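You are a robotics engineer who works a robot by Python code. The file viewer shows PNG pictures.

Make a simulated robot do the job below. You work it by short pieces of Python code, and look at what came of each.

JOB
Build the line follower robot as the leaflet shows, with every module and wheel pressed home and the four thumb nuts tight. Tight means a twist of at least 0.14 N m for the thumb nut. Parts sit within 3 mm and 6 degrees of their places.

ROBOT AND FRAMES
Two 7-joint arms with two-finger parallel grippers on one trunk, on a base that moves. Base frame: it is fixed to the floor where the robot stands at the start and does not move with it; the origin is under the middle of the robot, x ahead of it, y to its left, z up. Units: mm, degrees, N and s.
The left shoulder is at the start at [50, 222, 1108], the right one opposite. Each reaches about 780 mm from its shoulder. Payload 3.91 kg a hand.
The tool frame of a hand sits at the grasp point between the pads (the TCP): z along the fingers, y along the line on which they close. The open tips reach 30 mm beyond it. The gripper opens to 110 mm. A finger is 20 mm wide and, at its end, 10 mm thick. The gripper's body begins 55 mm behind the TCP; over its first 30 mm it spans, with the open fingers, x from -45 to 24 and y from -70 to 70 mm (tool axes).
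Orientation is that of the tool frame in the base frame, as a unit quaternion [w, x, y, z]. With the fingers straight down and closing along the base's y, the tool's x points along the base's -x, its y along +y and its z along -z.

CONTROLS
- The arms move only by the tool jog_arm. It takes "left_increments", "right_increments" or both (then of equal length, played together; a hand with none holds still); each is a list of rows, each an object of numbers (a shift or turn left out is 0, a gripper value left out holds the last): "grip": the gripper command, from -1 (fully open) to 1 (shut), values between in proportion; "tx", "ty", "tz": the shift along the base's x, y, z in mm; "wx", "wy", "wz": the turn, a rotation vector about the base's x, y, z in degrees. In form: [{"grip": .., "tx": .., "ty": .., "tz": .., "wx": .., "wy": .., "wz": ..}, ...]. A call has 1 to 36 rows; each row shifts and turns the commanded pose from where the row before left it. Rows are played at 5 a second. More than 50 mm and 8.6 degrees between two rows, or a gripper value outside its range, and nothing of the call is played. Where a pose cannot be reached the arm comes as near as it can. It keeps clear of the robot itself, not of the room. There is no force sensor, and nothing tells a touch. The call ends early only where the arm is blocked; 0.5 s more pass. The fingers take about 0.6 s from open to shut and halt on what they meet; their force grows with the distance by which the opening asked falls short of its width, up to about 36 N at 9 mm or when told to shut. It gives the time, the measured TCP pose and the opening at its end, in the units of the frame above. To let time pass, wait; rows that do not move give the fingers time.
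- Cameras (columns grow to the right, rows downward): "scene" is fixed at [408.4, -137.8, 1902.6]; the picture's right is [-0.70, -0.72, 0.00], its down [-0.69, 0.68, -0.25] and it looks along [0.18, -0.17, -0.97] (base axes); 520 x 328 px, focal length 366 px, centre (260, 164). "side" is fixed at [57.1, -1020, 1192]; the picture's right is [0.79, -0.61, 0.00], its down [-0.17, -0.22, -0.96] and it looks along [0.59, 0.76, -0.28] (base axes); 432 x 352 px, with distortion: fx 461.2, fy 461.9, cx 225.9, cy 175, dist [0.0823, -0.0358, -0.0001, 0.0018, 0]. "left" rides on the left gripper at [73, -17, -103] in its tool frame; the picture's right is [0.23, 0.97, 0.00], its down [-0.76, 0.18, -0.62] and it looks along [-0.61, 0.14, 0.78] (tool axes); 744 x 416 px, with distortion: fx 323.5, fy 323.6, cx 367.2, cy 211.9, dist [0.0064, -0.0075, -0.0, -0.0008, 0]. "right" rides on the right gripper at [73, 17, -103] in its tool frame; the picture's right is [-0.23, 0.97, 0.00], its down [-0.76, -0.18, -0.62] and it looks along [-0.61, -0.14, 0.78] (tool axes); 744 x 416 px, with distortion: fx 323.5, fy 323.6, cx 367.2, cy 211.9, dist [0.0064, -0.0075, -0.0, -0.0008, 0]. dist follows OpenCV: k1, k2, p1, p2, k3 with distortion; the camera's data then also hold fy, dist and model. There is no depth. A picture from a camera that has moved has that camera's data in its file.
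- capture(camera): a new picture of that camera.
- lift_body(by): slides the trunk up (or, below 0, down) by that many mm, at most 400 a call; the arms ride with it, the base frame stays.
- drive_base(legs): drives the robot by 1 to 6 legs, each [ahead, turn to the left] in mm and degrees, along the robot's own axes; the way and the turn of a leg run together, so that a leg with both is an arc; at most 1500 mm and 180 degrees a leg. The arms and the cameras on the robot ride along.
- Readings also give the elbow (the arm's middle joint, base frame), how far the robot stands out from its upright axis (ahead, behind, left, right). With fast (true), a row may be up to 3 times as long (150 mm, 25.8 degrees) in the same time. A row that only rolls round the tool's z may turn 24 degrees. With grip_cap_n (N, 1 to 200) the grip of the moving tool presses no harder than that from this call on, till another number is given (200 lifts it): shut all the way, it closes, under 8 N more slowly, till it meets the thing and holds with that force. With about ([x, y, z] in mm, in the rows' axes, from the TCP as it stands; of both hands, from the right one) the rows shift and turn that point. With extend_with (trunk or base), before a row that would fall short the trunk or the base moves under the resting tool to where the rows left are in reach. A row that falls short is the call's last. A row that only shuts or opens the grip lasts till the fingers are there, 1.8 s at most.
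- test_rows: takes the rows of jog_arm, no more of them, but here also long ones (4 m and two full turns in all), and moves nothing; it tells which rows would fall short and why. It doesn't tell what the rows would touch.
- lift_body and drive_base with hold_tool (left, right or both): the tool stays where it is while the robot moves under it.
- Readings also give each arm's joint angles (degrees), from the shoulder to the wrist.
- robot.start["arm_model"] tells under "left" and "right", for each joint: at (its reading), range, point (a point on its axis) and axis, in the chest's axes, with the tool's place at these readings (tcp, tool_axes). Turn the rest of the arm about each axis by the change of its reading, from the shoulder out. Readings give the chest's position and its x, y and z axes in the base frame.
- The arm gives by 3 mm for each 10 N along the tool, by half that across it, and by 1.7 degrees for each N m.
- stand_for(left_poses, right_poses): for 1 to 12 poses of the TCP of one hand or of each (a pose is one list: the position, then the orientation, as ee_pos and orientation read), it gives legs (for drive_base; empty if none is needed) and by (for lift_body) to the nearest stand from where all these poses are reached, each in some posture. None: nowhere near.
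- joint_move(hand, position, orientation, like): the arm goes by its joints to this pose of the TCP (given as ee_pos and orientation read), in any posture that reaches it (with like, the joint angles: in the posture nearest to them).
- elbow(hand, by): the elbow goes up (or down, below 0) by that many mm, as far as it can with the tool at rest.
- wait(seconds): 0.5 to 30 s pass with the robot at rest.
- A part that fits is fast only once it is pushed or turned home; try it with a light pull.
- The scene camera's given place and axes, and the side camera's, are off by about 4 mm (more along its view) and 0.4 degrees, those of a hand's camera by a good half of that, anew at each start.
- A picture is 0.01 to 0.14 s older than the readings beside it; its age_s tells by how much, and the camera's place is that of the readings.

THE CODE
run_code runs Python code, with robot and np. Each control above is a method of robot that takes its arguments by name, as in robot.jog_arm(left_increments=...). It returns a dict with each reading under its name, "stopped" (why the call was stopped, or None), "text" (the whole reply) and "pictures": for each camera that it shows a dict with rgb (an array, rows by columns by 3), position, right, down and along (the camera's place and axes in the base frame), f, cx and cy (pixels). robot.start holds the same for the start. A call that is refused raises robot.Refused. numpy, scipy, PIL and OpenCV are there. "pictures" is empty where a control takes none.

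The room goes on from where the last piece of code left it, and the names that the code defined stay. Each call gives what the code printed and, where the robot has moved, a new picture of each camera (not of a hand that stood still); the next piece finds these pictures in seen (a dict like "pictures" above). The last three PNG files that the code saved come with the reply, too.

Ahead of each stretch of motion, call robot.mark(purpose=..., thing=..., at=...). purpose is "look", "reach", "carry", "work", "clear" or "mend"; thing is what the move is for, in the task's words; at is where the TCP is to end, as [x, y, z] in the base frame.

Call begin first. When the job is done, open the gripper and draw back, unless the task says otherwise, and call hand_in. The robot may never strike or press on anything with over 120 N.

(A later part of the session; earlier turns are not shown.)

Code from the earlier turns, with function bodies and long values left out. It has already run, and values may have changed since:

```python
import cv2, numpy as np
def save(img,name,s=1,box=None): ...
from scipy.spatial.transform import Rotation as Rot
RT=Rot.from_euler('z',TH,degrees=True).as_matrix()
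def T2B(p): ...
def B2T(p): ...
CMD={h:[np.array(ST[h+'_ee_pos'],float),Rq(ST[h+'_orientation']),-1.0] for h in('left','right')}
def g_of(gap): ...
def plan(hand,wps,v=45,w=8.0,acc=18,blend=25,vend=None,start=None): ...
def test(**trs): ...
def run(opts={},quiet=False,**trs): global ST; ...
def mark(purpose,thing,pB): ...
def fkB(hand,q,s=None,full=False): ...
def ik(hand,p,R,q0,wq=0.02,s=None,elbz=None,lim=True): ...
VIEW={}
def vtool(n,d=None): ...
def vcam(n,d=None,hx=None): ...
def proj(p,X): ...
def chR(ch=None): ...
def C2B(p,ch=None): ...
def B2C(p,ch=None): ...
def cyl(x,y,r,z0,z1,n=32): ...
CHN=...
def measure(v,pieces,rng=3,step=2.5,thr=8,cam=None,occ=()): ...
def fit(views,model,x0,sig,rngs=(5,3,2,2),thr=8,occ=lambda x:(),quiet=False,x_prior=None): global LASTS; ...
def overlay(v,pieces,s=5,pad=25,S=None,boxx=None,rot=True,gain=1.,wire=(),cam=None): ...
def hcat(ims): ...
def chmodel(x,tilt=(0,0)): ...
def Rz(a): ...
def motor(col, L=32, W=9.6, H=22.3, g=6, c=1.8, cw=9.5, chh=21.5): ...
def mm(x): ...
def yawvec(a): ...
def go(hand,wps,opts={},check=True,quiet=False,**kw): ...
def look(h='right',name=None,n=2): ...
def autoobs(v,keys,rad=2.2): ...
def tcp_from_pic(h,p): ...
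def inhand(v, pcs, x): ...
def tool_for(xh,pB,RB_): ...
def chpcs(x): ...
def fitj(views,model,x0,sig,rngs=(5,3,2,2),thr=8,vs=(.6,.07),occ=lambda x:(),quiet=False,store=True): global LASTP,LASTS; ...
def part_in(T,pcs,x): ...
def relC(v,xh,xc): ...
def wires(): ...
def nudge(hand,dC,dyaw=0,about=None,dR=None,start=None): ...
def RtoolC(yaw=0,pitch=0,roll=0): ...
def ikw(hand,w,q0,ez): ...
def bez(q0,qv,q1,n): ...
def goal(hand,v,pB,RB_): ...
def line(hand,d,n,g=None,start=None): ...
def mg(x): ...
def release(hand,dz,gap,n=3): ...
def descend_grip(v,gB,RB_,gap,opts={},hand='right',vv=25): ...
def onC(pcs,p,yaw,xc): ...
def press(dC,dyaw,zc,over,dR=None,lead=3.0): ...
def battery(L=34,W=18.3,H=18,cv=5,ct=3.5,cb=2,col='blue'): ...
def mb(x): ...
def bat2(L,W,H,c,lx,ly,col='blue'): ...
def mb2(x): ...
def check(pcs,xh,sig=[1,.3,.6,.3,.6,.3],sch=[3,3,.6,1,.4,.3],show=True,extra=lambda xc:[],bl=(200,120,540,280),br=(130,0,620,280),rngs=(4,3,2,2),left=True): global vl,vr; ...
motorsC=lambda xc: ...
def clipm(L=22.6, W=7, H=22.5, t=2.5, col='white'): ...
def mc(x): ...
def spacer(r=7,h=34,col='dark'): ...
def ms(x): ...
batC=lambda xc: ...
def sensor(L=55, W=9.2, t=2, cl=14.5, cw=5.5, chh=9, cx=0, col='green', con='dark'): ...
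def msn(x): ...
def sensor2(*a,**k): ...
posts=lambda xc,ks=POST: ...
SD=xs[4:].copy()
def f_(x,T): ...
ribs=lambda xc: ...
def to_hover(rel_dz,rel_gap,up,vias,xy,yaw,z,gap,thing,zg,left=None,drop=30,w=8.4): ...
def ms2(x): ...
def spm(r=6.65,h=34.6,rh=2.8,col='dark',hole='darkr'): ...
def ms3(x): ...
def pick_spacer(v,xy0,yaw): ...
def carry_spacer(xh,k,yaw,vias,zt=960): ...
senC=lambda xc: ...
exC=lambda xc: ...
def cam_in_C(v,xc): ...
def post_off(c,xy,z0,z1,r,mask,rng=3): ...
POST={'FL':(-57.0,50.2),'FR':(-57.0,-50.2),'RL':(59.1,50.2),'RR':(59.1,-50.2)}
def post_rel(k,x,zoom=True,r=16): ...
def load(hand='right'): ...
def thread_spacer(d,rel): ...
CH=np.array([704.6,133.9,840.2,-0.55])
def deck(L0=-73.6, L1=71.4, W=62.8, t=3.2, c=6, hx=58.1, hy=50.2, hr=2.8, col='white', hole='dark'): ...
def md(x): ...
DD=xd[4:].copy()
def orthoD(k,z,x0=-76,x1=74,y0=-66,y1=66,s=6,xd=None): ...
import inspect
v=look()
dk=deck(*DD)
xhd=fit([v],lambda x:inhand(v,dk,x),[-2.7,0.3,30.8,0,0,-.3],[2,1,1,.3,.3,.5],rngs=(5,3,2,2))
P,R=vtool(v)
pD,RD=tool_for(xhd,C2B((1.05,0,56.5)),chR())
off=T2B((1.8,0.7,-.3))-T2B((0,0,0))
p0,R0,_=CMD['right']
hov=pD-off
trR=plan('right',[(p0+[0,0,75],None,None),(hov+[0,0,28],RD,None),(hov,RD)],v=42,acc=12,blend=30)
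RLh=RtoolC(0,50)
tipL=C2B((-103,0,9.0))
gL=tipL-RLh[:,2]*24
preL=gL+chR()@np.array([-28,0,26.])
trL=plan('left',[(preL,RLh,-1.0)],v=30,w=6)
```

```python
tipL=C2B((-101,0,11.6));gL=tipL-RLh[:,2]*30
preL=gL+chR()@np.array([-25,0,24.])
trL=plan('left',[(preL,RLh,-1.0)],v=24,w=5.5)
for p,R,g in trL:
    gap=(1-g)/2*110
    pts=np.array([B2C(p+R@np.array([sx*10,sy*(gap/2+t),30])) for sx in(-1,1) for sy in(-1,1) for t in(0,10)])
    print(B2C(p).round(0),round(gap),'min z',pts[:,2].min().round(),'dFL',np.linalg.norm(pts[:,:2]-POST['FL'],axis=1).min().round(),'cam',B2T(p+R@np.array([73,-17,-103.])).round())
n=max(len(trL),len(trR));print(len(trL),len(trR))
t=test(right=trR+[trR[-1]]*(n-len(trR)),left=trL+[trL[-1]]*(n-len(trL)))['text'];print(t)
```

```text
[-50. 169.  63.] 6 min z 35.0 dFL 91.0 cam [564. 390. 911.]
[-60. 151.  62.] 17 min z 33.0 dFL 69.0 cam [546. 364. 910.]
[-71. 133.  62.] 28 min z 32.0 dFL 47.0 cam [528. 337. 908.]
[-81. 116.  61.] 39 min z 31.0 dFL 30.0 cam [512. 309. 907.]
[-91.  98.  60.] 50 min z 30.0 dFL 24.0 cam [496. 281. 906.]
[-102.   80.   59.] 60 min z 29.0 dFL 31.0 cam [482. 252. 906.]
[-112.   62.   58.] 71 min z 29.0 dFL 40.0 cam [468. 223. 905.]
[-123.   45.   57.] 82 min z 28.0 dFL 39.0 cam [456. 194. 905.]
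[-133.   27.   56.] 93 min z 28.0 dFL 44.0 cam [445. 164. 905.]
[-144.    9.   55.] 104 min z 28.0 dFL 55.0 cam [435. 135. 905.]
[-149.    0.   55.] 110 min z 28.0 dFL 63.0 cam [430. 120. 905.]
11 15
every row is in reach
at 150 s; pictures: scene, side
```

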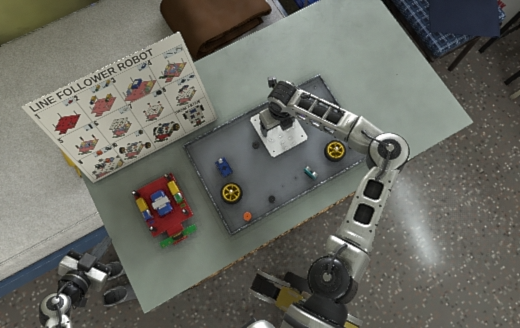

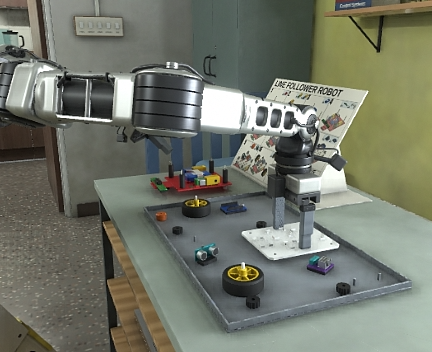

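```python
from scipy.spatial.transform import Slerp
Rm=Slerp([0,1],Rot.from_matrix([CMD['left'][1],RLh]))(.5).as_matrix()
trL=plan('left',[(C2B((-125,105,66)),Rm,g_of(45)),(preL,RLh,-1.0)],v=24,w=5.5,blend=50)
n=max(len(trL),len(trR));print(len(trL),len(trR))
t=test(right=trR+[trR[-1]]*(n-len(trR)),left=trL+[trL[-1]]*(n-len(trL)))['text'];print(t);assert 'every row' in t
mark('carry','deck',tool_for(xhd,C2B((1.05,0,38.5)),chR())[0])
run(right=trR,left=trL)
vr=look();vl=look('left')
save(np.rot90(VIEW[vl]['rgb'],2).copy(),'b.png',2)
save(VIEW[vr]['rgb'],'a.png',2)
```

```text
11 15
every row is in reach
right T [709.35 133.49 930.8 ] read-cmd [2.69 0.22 3.31] rot [ 0.04 -0.06  0.06] gap 87.0 q [83.2, 37.6, -76.0, 78.3, 82.5, -98.4, -104.6]
left T [555.77 136.82 893.7 ] read-cmd [ 0.15  1.49 -1.38] rot [ 0.13  0.14 -0.02] gap 109.9 q [114.5, -8.9, -126.7, 109.5, 35.6, -49.3, 118.3]
at 153 s; pictures: scene, right, left, side, b.png, a.png
```

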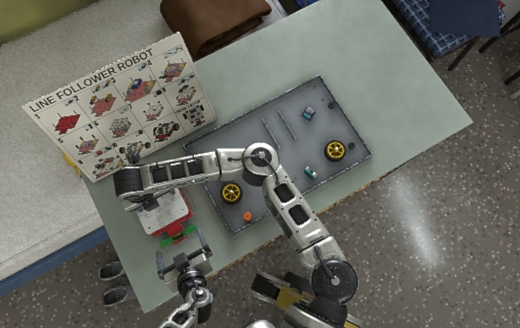

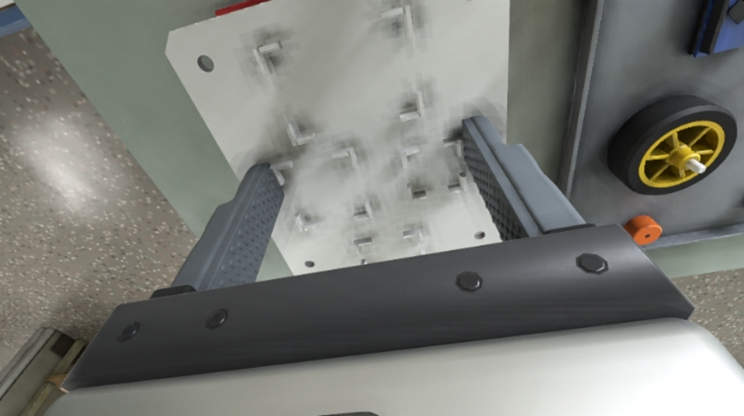

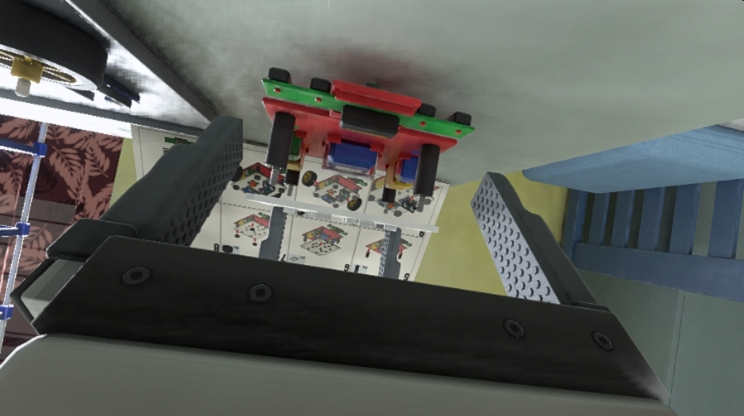

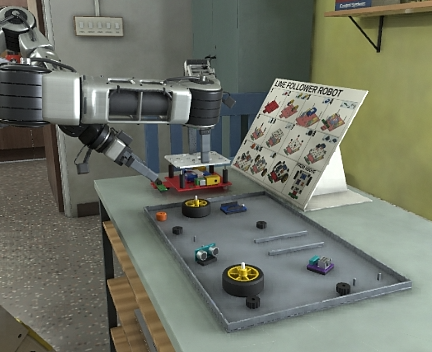

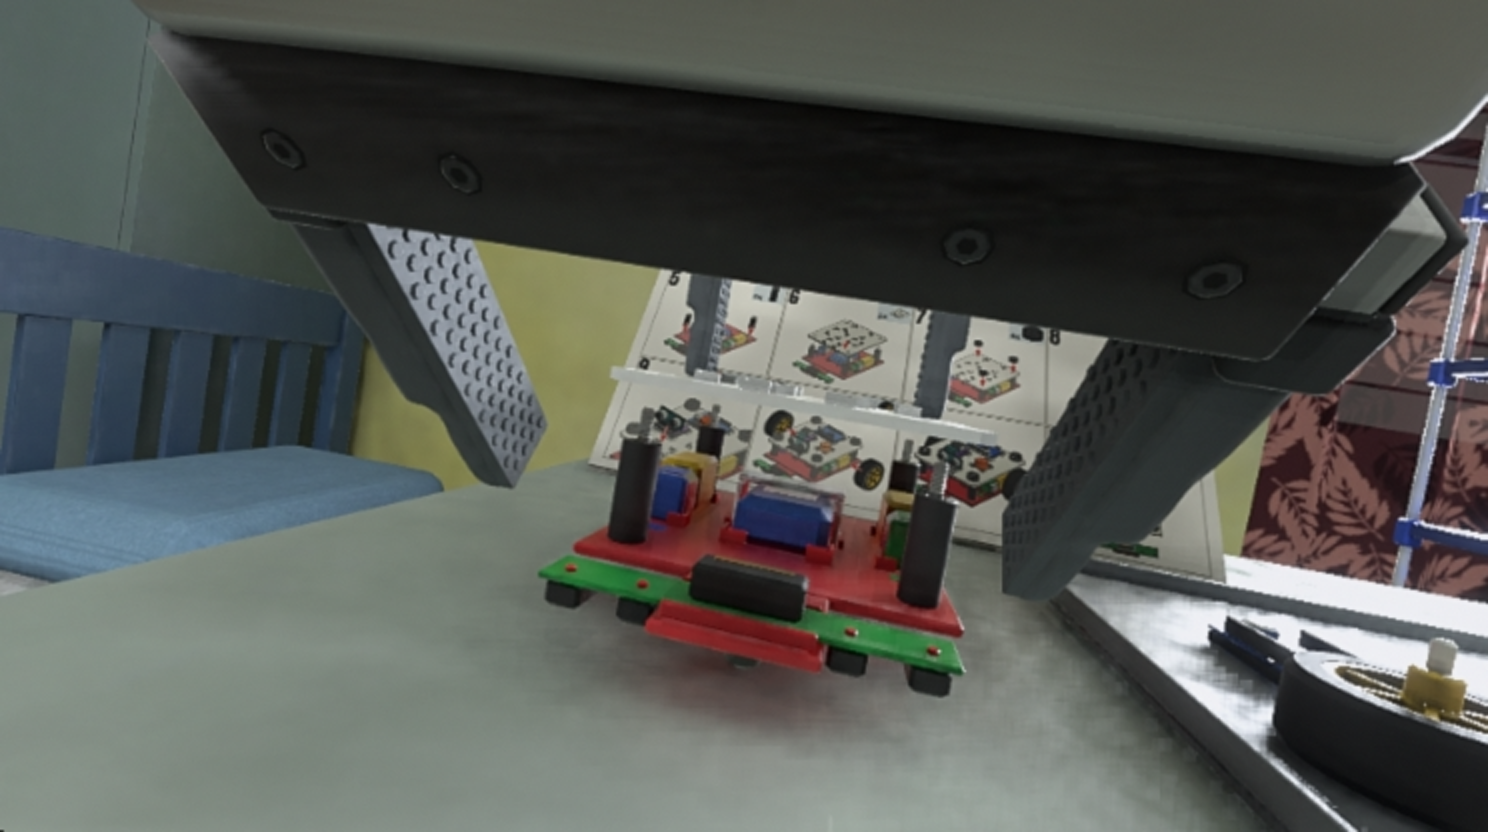

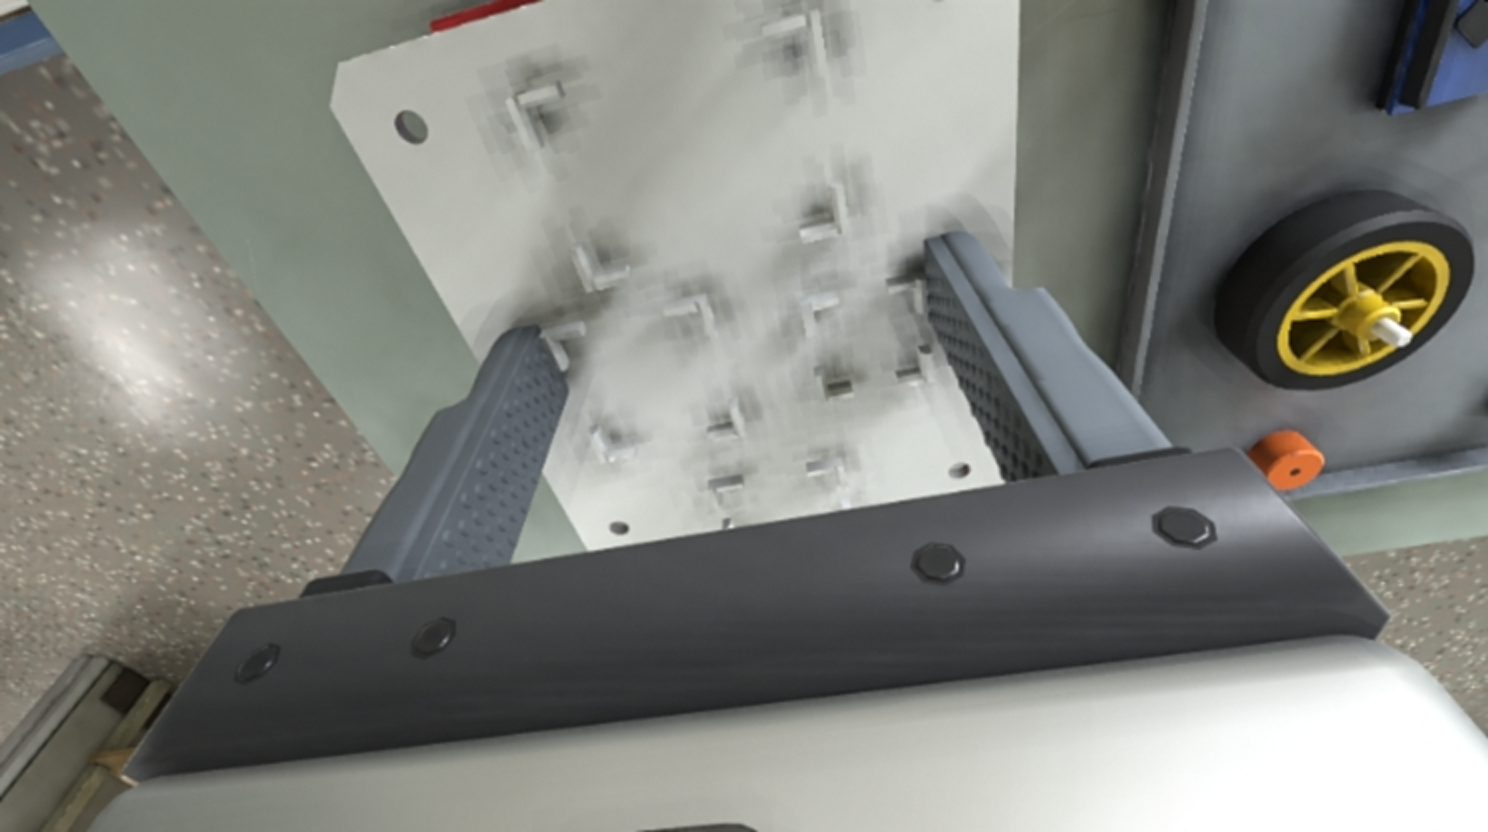

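```python
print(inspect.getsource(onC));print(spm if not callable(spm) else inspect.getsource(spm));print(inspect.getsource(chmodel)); print(CHN.keys())
xhd2=fit([vr],lambda x:inhand(vr,dk,x),xhd,[2,1,1,.3,.3,.5],rngs=(3,2,2))
P,R=vtool(vr);print(B2T(P),relC(vr,xhd2,np.r_[CH,0,0]))
pcs=chpcs(np.r_[CH,0,0])+exC(np.r_[CH,0,0])+inhand(vr,dk,xhd2)[:1]
for k in POST: pcs+=onC([(cyl(*POST[k],5,0,34.6),'dark'),(cyl(*POST[k],2.1,34.6,46.5),None)],(0,0,0),0,np.r_[CH,0,0])
save(overlay(vl,pcs,s=6,boxx=(235,60,485,250),gain=1.2),'a.png')
save(overlay(vl,[],s=6,boxx=(235,60,485,250),gain=1.2),'b.png')
```

```text
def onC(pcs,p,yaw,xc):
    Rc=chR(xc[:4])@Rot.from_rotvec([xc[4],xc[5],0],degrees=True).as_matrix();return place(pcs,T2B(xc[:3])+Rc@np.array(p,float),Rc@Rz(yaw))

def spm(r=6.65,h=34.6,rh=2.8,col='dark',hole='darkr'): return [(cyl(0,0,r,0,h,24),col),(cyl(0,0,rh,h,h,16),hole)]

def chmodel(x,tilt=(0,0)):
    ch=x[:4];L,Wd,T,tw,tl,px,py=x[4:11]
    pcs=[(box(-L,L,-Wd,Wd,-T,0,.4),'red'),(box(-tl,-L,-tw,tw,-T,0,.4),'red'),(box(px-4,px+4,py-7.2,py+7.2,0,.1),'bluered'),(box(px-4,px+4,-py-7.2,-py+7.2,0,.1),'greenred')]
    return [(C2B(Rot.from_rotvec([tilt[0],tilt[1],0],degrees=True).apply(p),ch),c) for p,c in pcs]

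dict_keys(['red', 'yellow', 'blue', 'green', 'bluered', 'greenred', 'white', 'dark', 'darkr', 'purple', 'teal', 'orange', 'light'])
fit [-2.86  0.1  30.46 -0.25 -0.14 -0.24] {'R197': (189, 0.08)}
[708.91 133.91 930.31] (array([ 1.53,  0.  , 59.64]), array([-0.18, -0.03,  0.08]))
at 153 s; pictures: a.png, b.png
```

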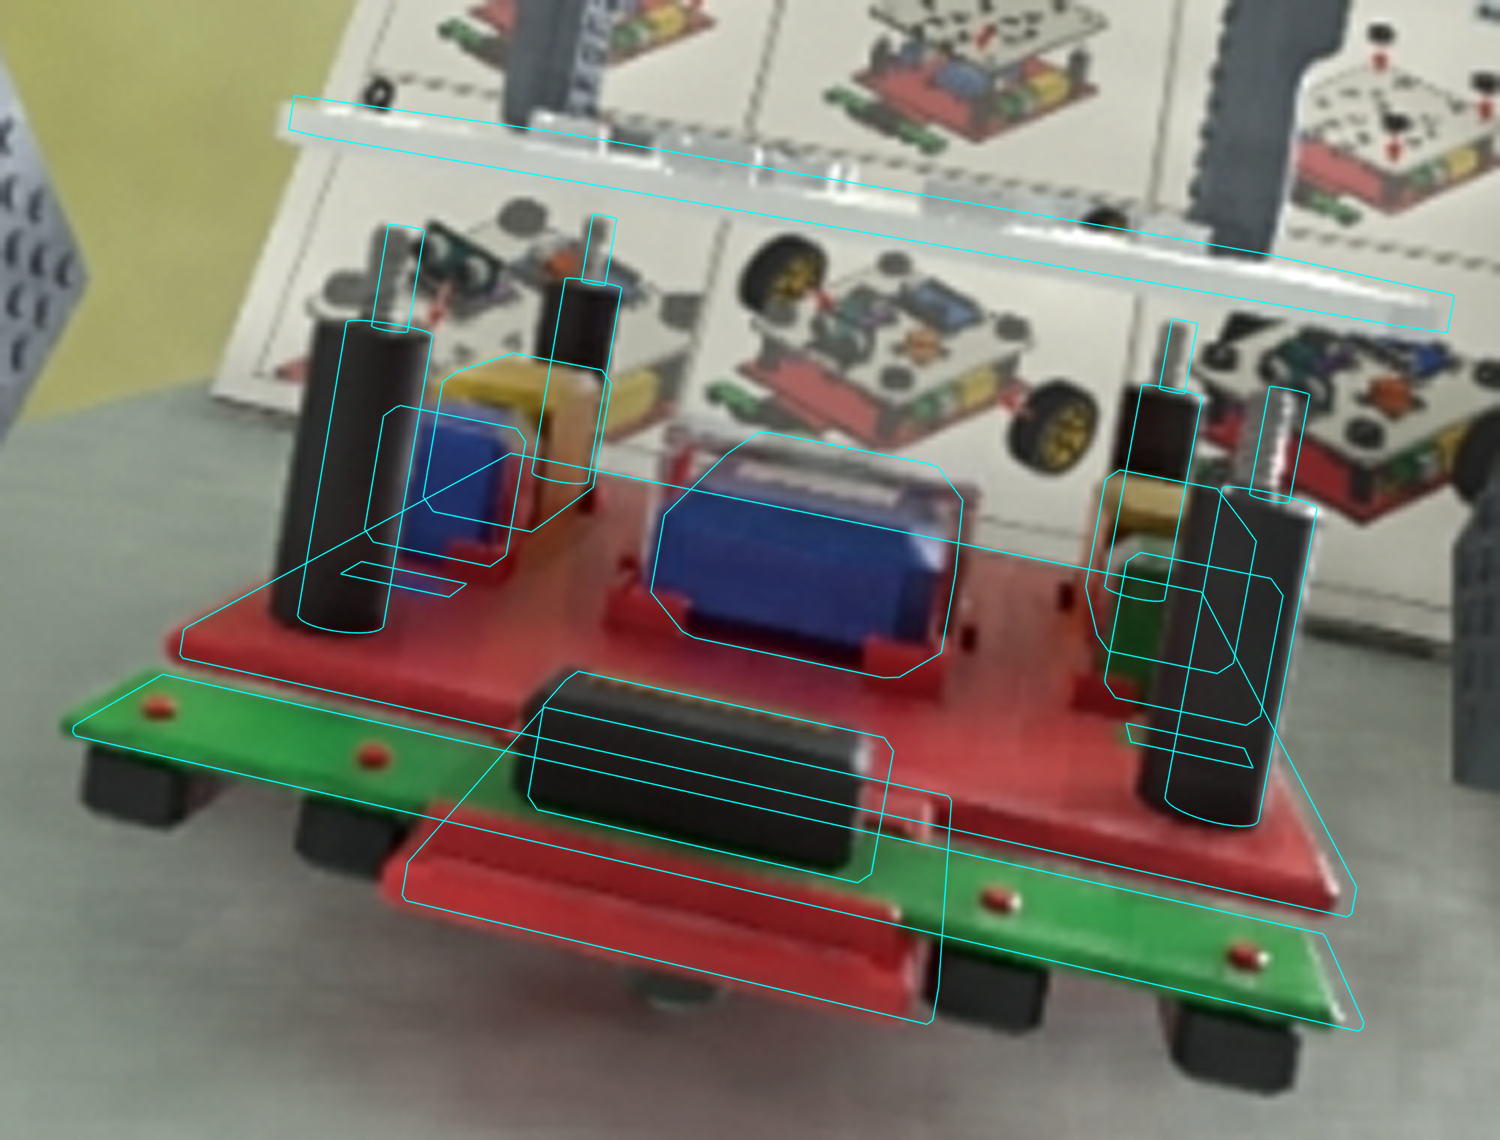

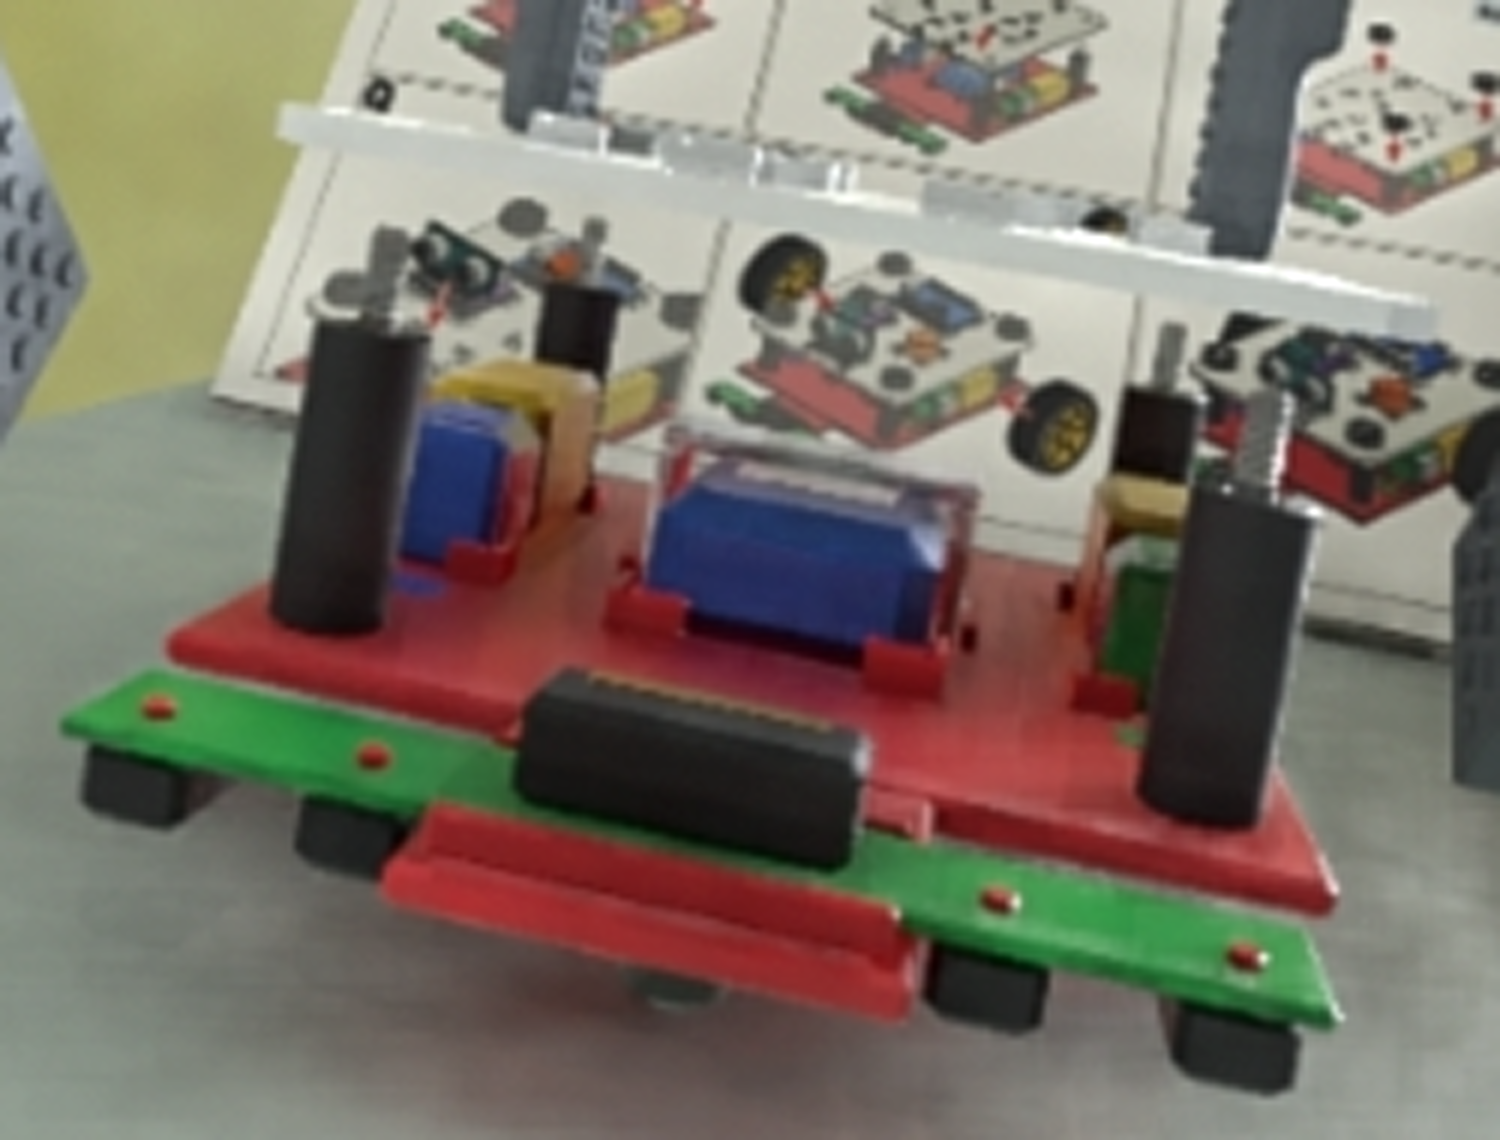

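```python
CHN['cool']=lambda r,g,b:4*(b-r)
def spC(xc,r=6.65,offs=None): 
    return sum([onC([(cyl(*POST[k],r,0,34.6,24),'dark')],(0,0,0),0,xc) for k in POST],[])
def mdeck(x,T):
    d=part_in(T[vr],dk,x[6:12])
    base=chpcs(x[:6])[:2]+senC(x[:6])
    return {vr:d+base[:1],vl:[(d[0][0],'cool')]+base+spC(x[:6])}
def dcheck(xh):
    x=fitj([vr,vl],mdeck,np.r_[CH,0,0,xh],[3,3,.6,1,.3,.3,.5,.3,.5,.2,.2,.3],rngs=(5,3,2,2),vs=(1.,.12),thr=6)
    print('rel',*relC(vr,x[6:],x[:6]),'tcp-cmd',B2T(vtool(vr)[0]-CMD['right'][0]))
    return x
x=dcheck(xhd2)
ex=sum([onC([(cyl(*POST[k],2.3,34.6,46.5),None)],(0,0,0),0,x[:6]) for k in POST],[])
save(overlay(vl,LASTP[vl]+ex,s=6,boxx=(235,60,485,250),gain=1.2,S=LASTS[vl]),'a.png')
save(overlay(vr,LASTP[vr],s=3,boxx=(140,0,560,290),S=LASTS[vr]),'b.png')
```

```text
fitj [704.69 134.8  840.26  -0.81  -0.06   0.13  -2.85   0.1   30.44  -0.27  -0.17  -0.25] {'R197': (198, 0.08, array([-0.23,  0.6 , -0.69,  0.06,  0.06,  0.05])), 'L198': (484, 0.36, array([ 0.19, -0.71,  0.51, -0.05, -0.11, -0.07]))}
rel [ 0.92 -0.42 58.91] [-0.1  -0.05  0.4 ] tcp-cmd [1.89 1.17 2.12]
at 153 s; pictures: a.png, b.png
```

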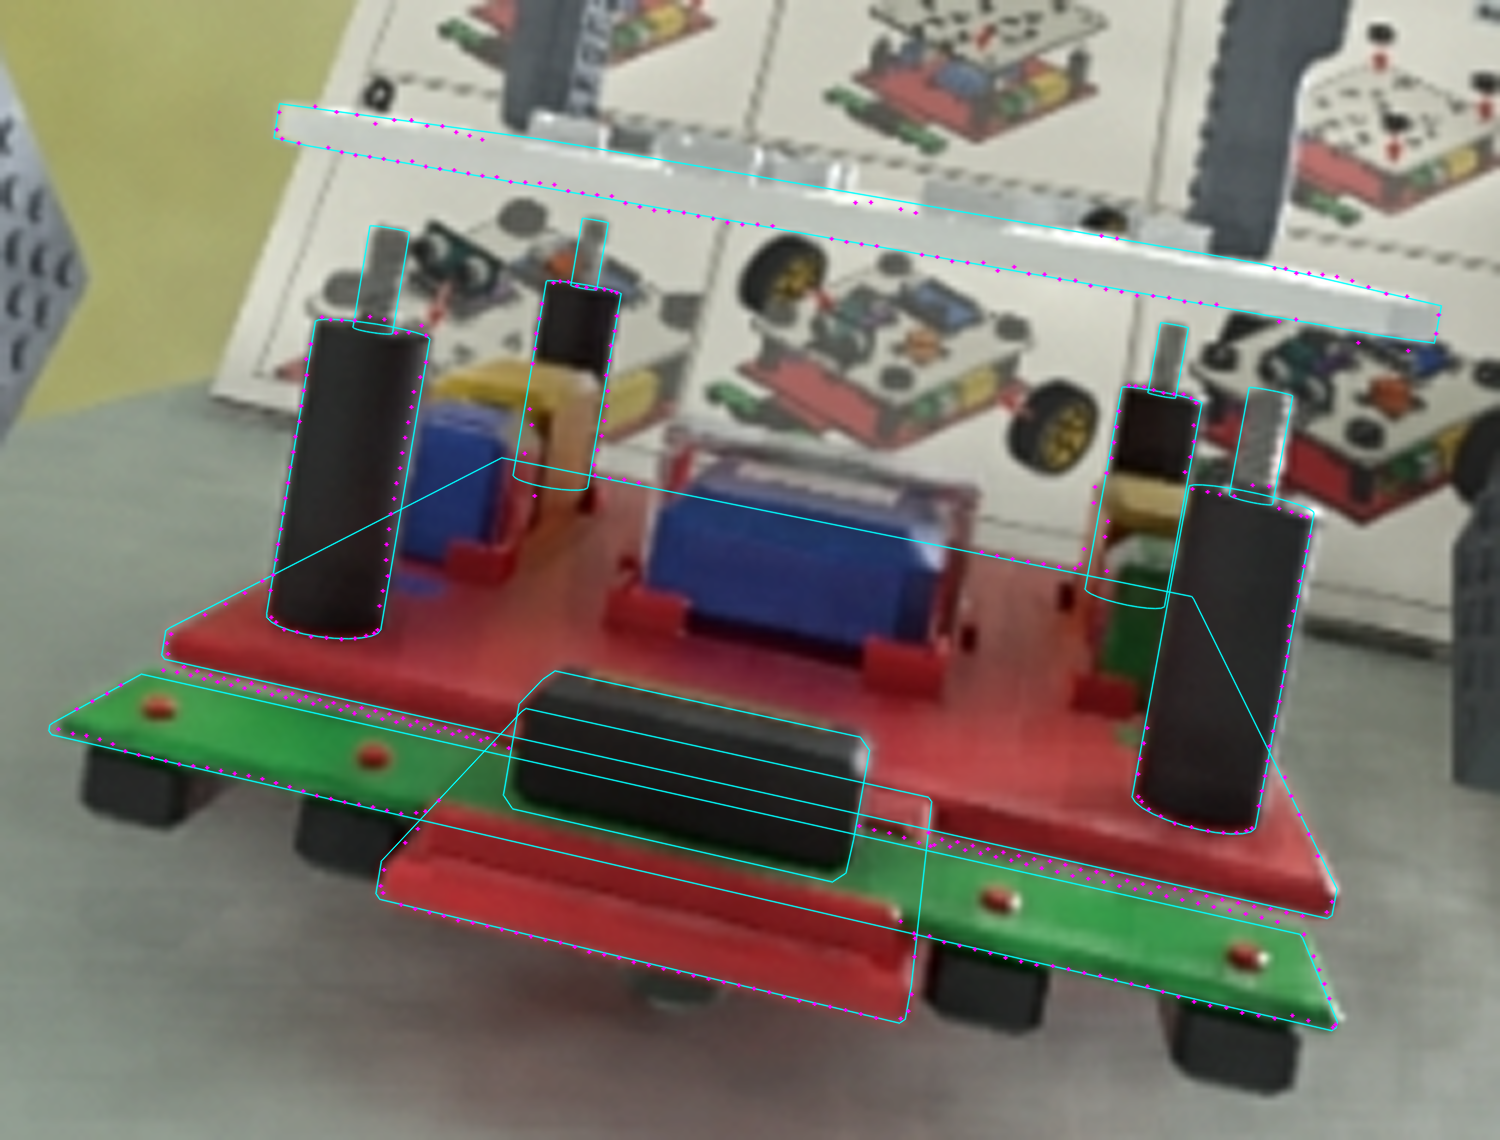

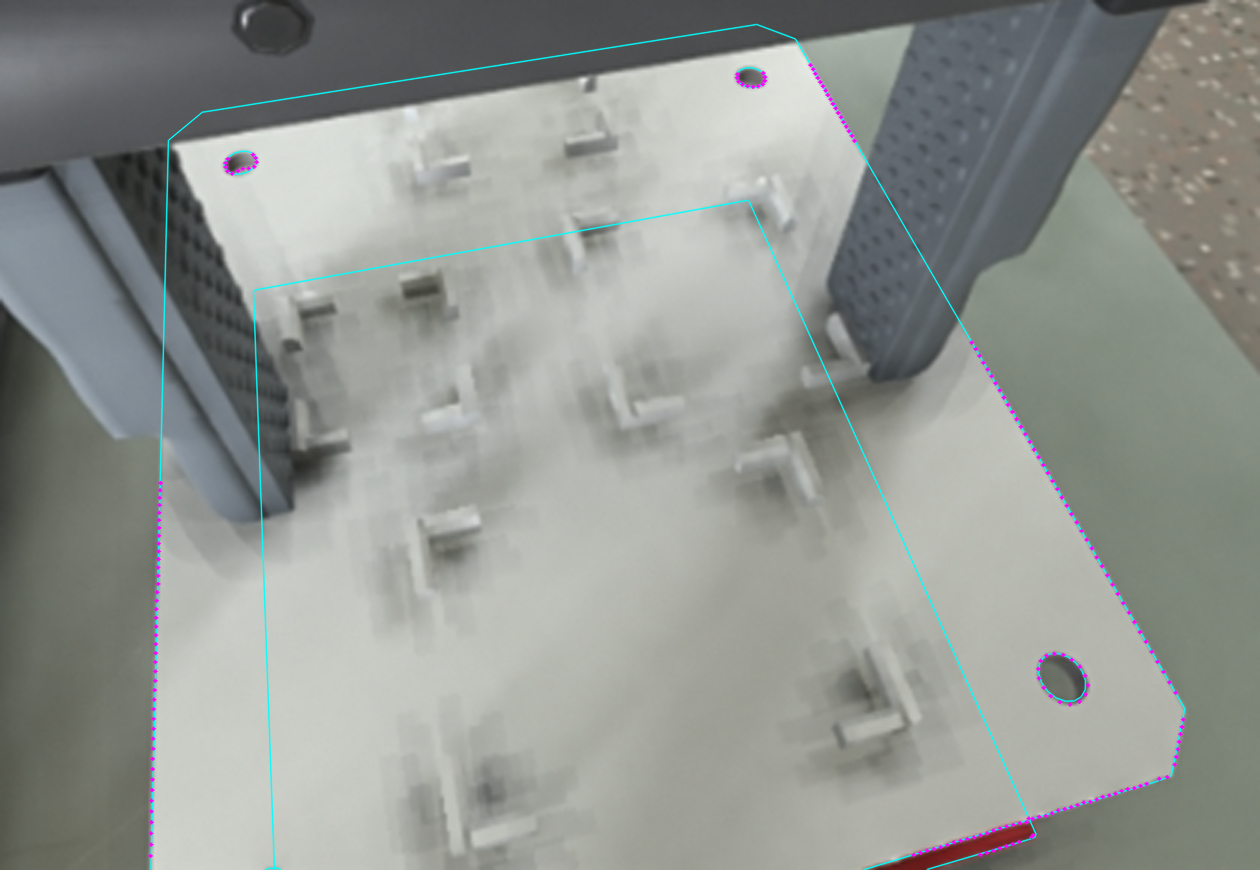

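```python
p1,R1_=nudge('right',(0.1,0.5,-6.5),-0.3)
run(right=plan('right',[(p1,R1_,None)],v=4,acc=4))
vr=look();vl=look('left')
x=dcheck(x[6:])
ex=sum([onC([(cyl(*POST[k],2.3,34.6,46.5),None)],(0,0,0),0,x[:6]) for k in POST],[])
save(overlay(vl,LASTP[vl]+ex,s=6,boxx=(235,60,485,250),gain=1.2,S=LASTS[vl]),'a.png')
ims=[]
for k in ['RL','FL','FR']:
    u,w=proj(vcam(vr),C2B((*POST[k],50),x[:4])).round().astype(int)
    ims.append(overlay(vr,LASTP[vr][1:5]+sum([onC([(cyl(*POST[k],2.1,46.4,46.5),None)],(0,0,0),0,x[:6])],[]),s=14,boxx=(u-16,w-16,u+16,w+16),gain=1.2))
save(hcat(ims),'b.png')
```

```text
right T [709.39 134.12 923.1 ] read-cmd [2.63 0.35 2.11] rot [-0.09  0.04  0.36] gap 87.0 q [82.4, 37.5, -76.2, 78.2, 82.0, -97.6, -104.8]
fitj [704.62 134.7  840.25  -0.77   0.01   0.26  -2.85   0.09  30.48  -0.25  -0.09  -0.23] {'R199': (202, 0.08, array([-0.3 ,  0.69, -0.97, -0.01, -0.07,  0.03])), 'L200': (458, 0.45, array([ 0.27, -0.8 ,  0.79, -0.01,  0.01, -0.05]))}
rel [ 0.86 -0.32 51.77] [-0.23 -0.35  0.36] tcp-cmd [1.7  0.63 1.52]
at 154 s; pictures: scene, right, side, a.png, b.png
```

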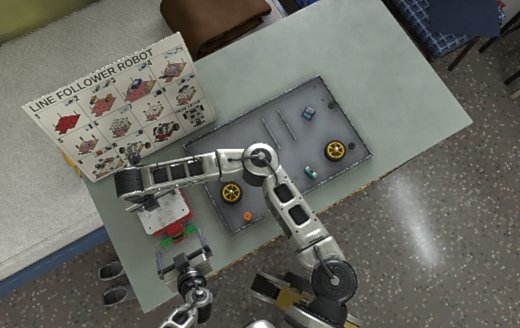

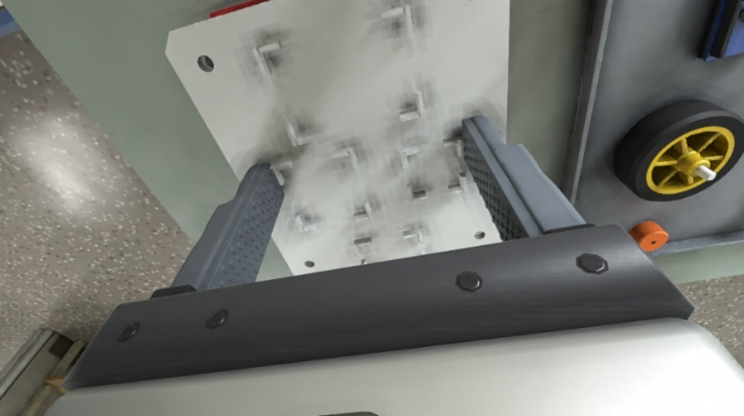

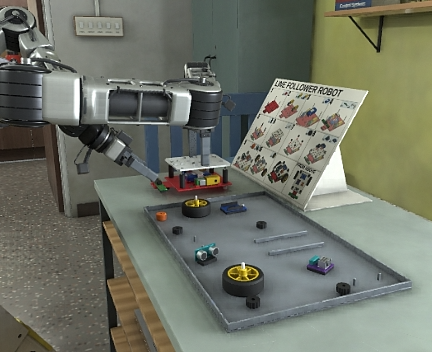

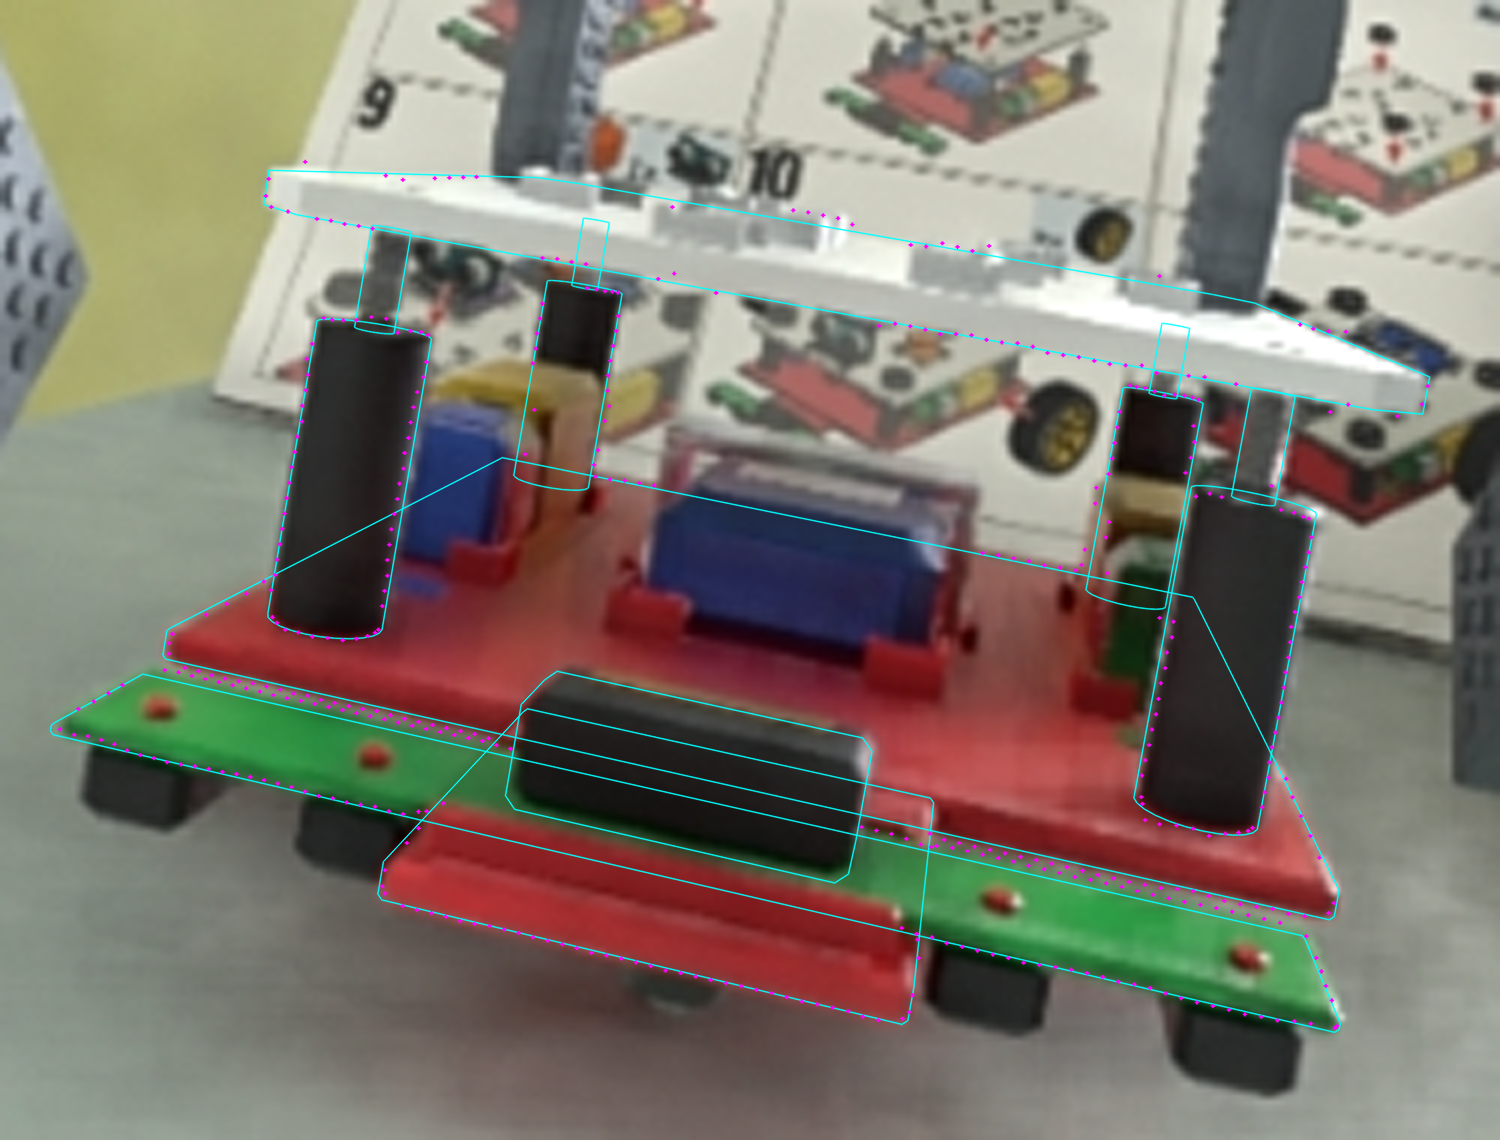

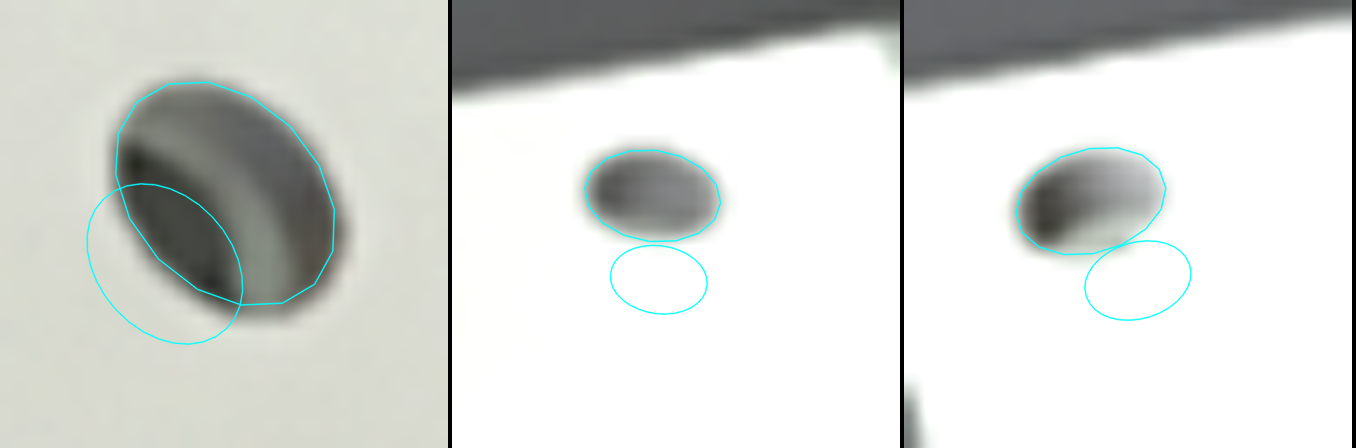

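```python
p1,R1_=nudge('right',(0.05,0.4,-0.6),-0.35)
tr=[(p1,R1_,1.0)]*2
tr+=line('right',(0,0,-4.6),3,start=tr[-1])
run(right=tr)
vr=look();vl=look('left')
x=dcheck(x[6:])
def holes(x,zt=46.5):
    ims=[]
    for k in ['RL','FL','FR']:
        u,w=proj(vcam(vr),C2B((*POST[k],zt),x[:4])).round().astype(int)
        ims.append(overlay(vr,LASTP[vr][1:5]+sum([onC([(cyl(*POST[k],2.3,46.4,46.5),None)],(0,0,0),0,x[:6])],[]),s=14,boxx=(u-16,w-16,u+16,w+16),gain=1.1))
    return hcat(ims)
save(overlay(vl,LASTP[vl][:1],s=6,boxx=(235,100,485,250),gain=1.2),'a.png')
save(holes(x),'b.png')
```

```text
right T [708.39 134.78 917.5 ] read-cmd [1.57 0.62 1.71] rot [-0.17 -0.2   0.24] gap 87.0 q [81.9, 37.5, -76.3, 78.2, 81.7, -97.1, -104.3]
fitj [704.71 134.99 839.94  -0.83  -0.02   0.16  -2.86   0.15  30.56  -0.11  -0.02  -0.22] {'R201': (205, 0.1, array([-0.46,  0.34,  0.32,  0.03, -0.14,  0.04])), 'L202': (468, 0.52, array([ 0.42, -0.46,  0.39, -0.03,  0.09, -0.05]))}
rel [ 0.75 -0.34 46.81] [-0.08 -0.48 -0.07] tcp-cmd [1.46 0.59 1.53]
at 156 s; pictures: scene, right, side, a.png, b.png
```

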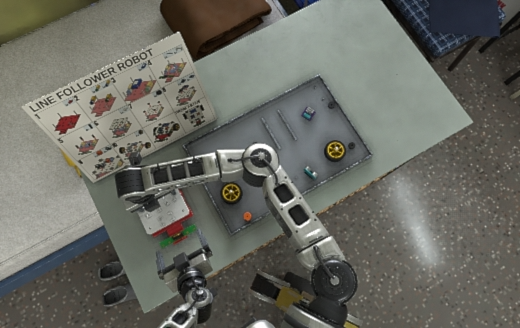

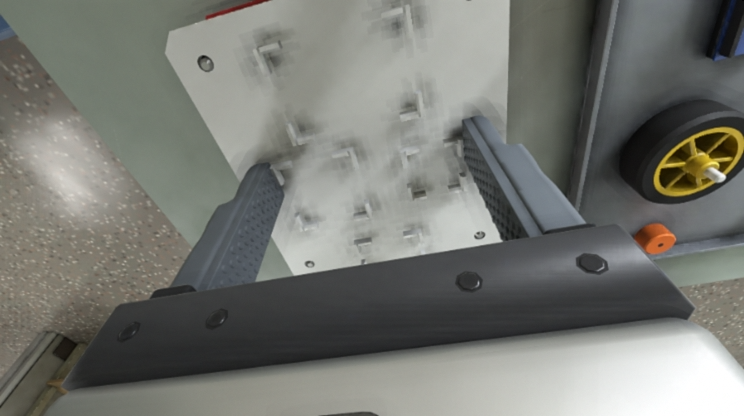

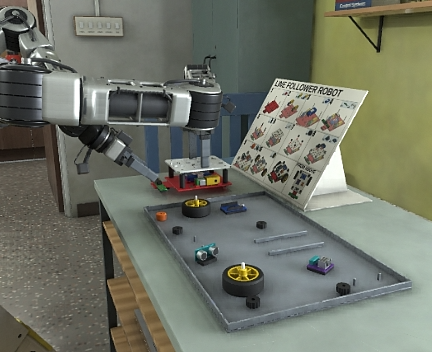

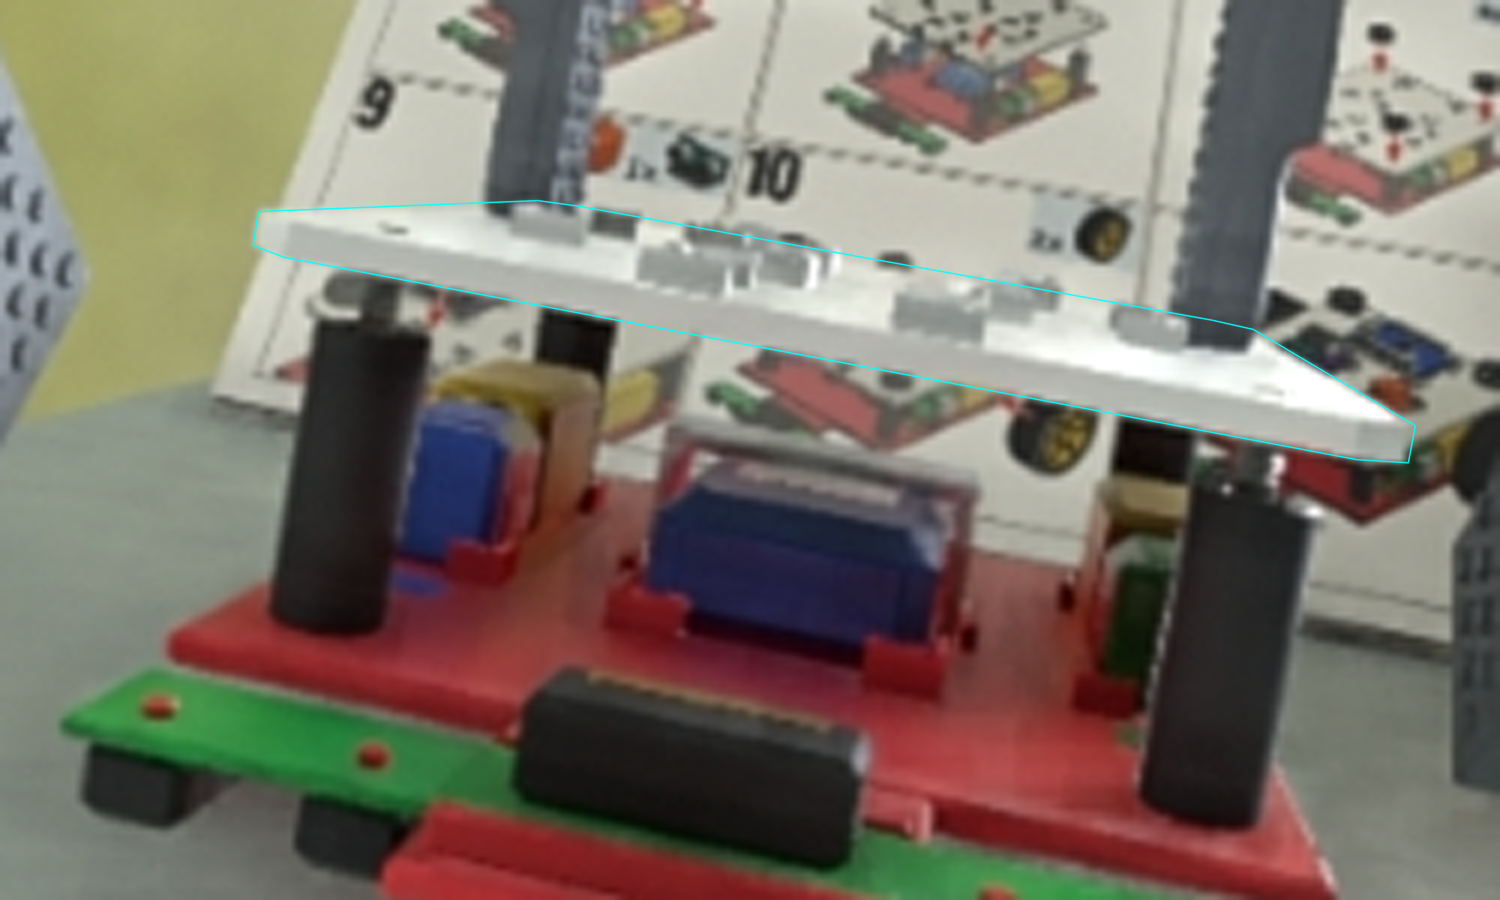

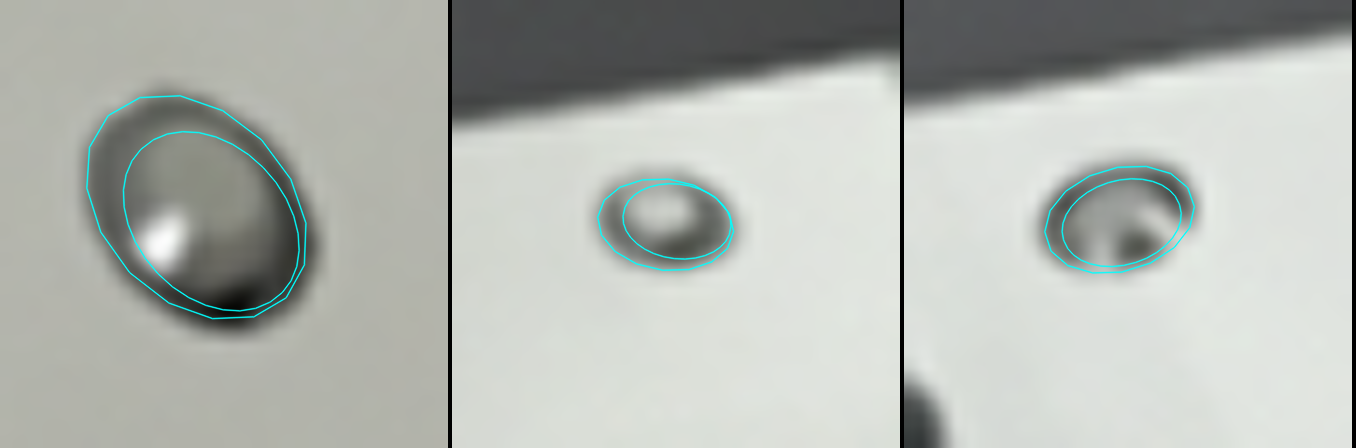

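```python
tr=line('right',(0,0,-10.3),4)
run(right=tr)
vr=look();vl=look('left')
x=dcheck(x[6:])
save(overlay(vl,LASTP[vl][:1],s=6,boxx=(235,100,485,250),gain=1.2),'a.png')
save(holes(x,43),'b.png')
```

```text
right T [709.89 134.56 910.8 ] read-cmd [3.08 0.39 5.31] rot [-0.06 -0.19  0.37] gap 87.0 q [81.1, 37.5, -76.4, 78.0, 81.2, -96.3, -104.5]
fitj [705.09 134.61 840.21  -1.    -0.03   0.08  -2.85   0.15  30.56  -0.11  -0.05  -0.21] {'R203': (202, 0.08, array([-0.26,  0.73, -0.52,  0.02,  0.05,  0.03])), 'L204': (410, 0.32, array([ 0.19, -0.81,  0.5 , -0.02, -0.08, -0.06]))}
rel [ 1.16  0.28 38.98] [-0.03 -0.19  0.21] tcp-cmd [2.26 0.8  4.26]
at 157 s; pictures: scene, right, side, a.png, b.png
```

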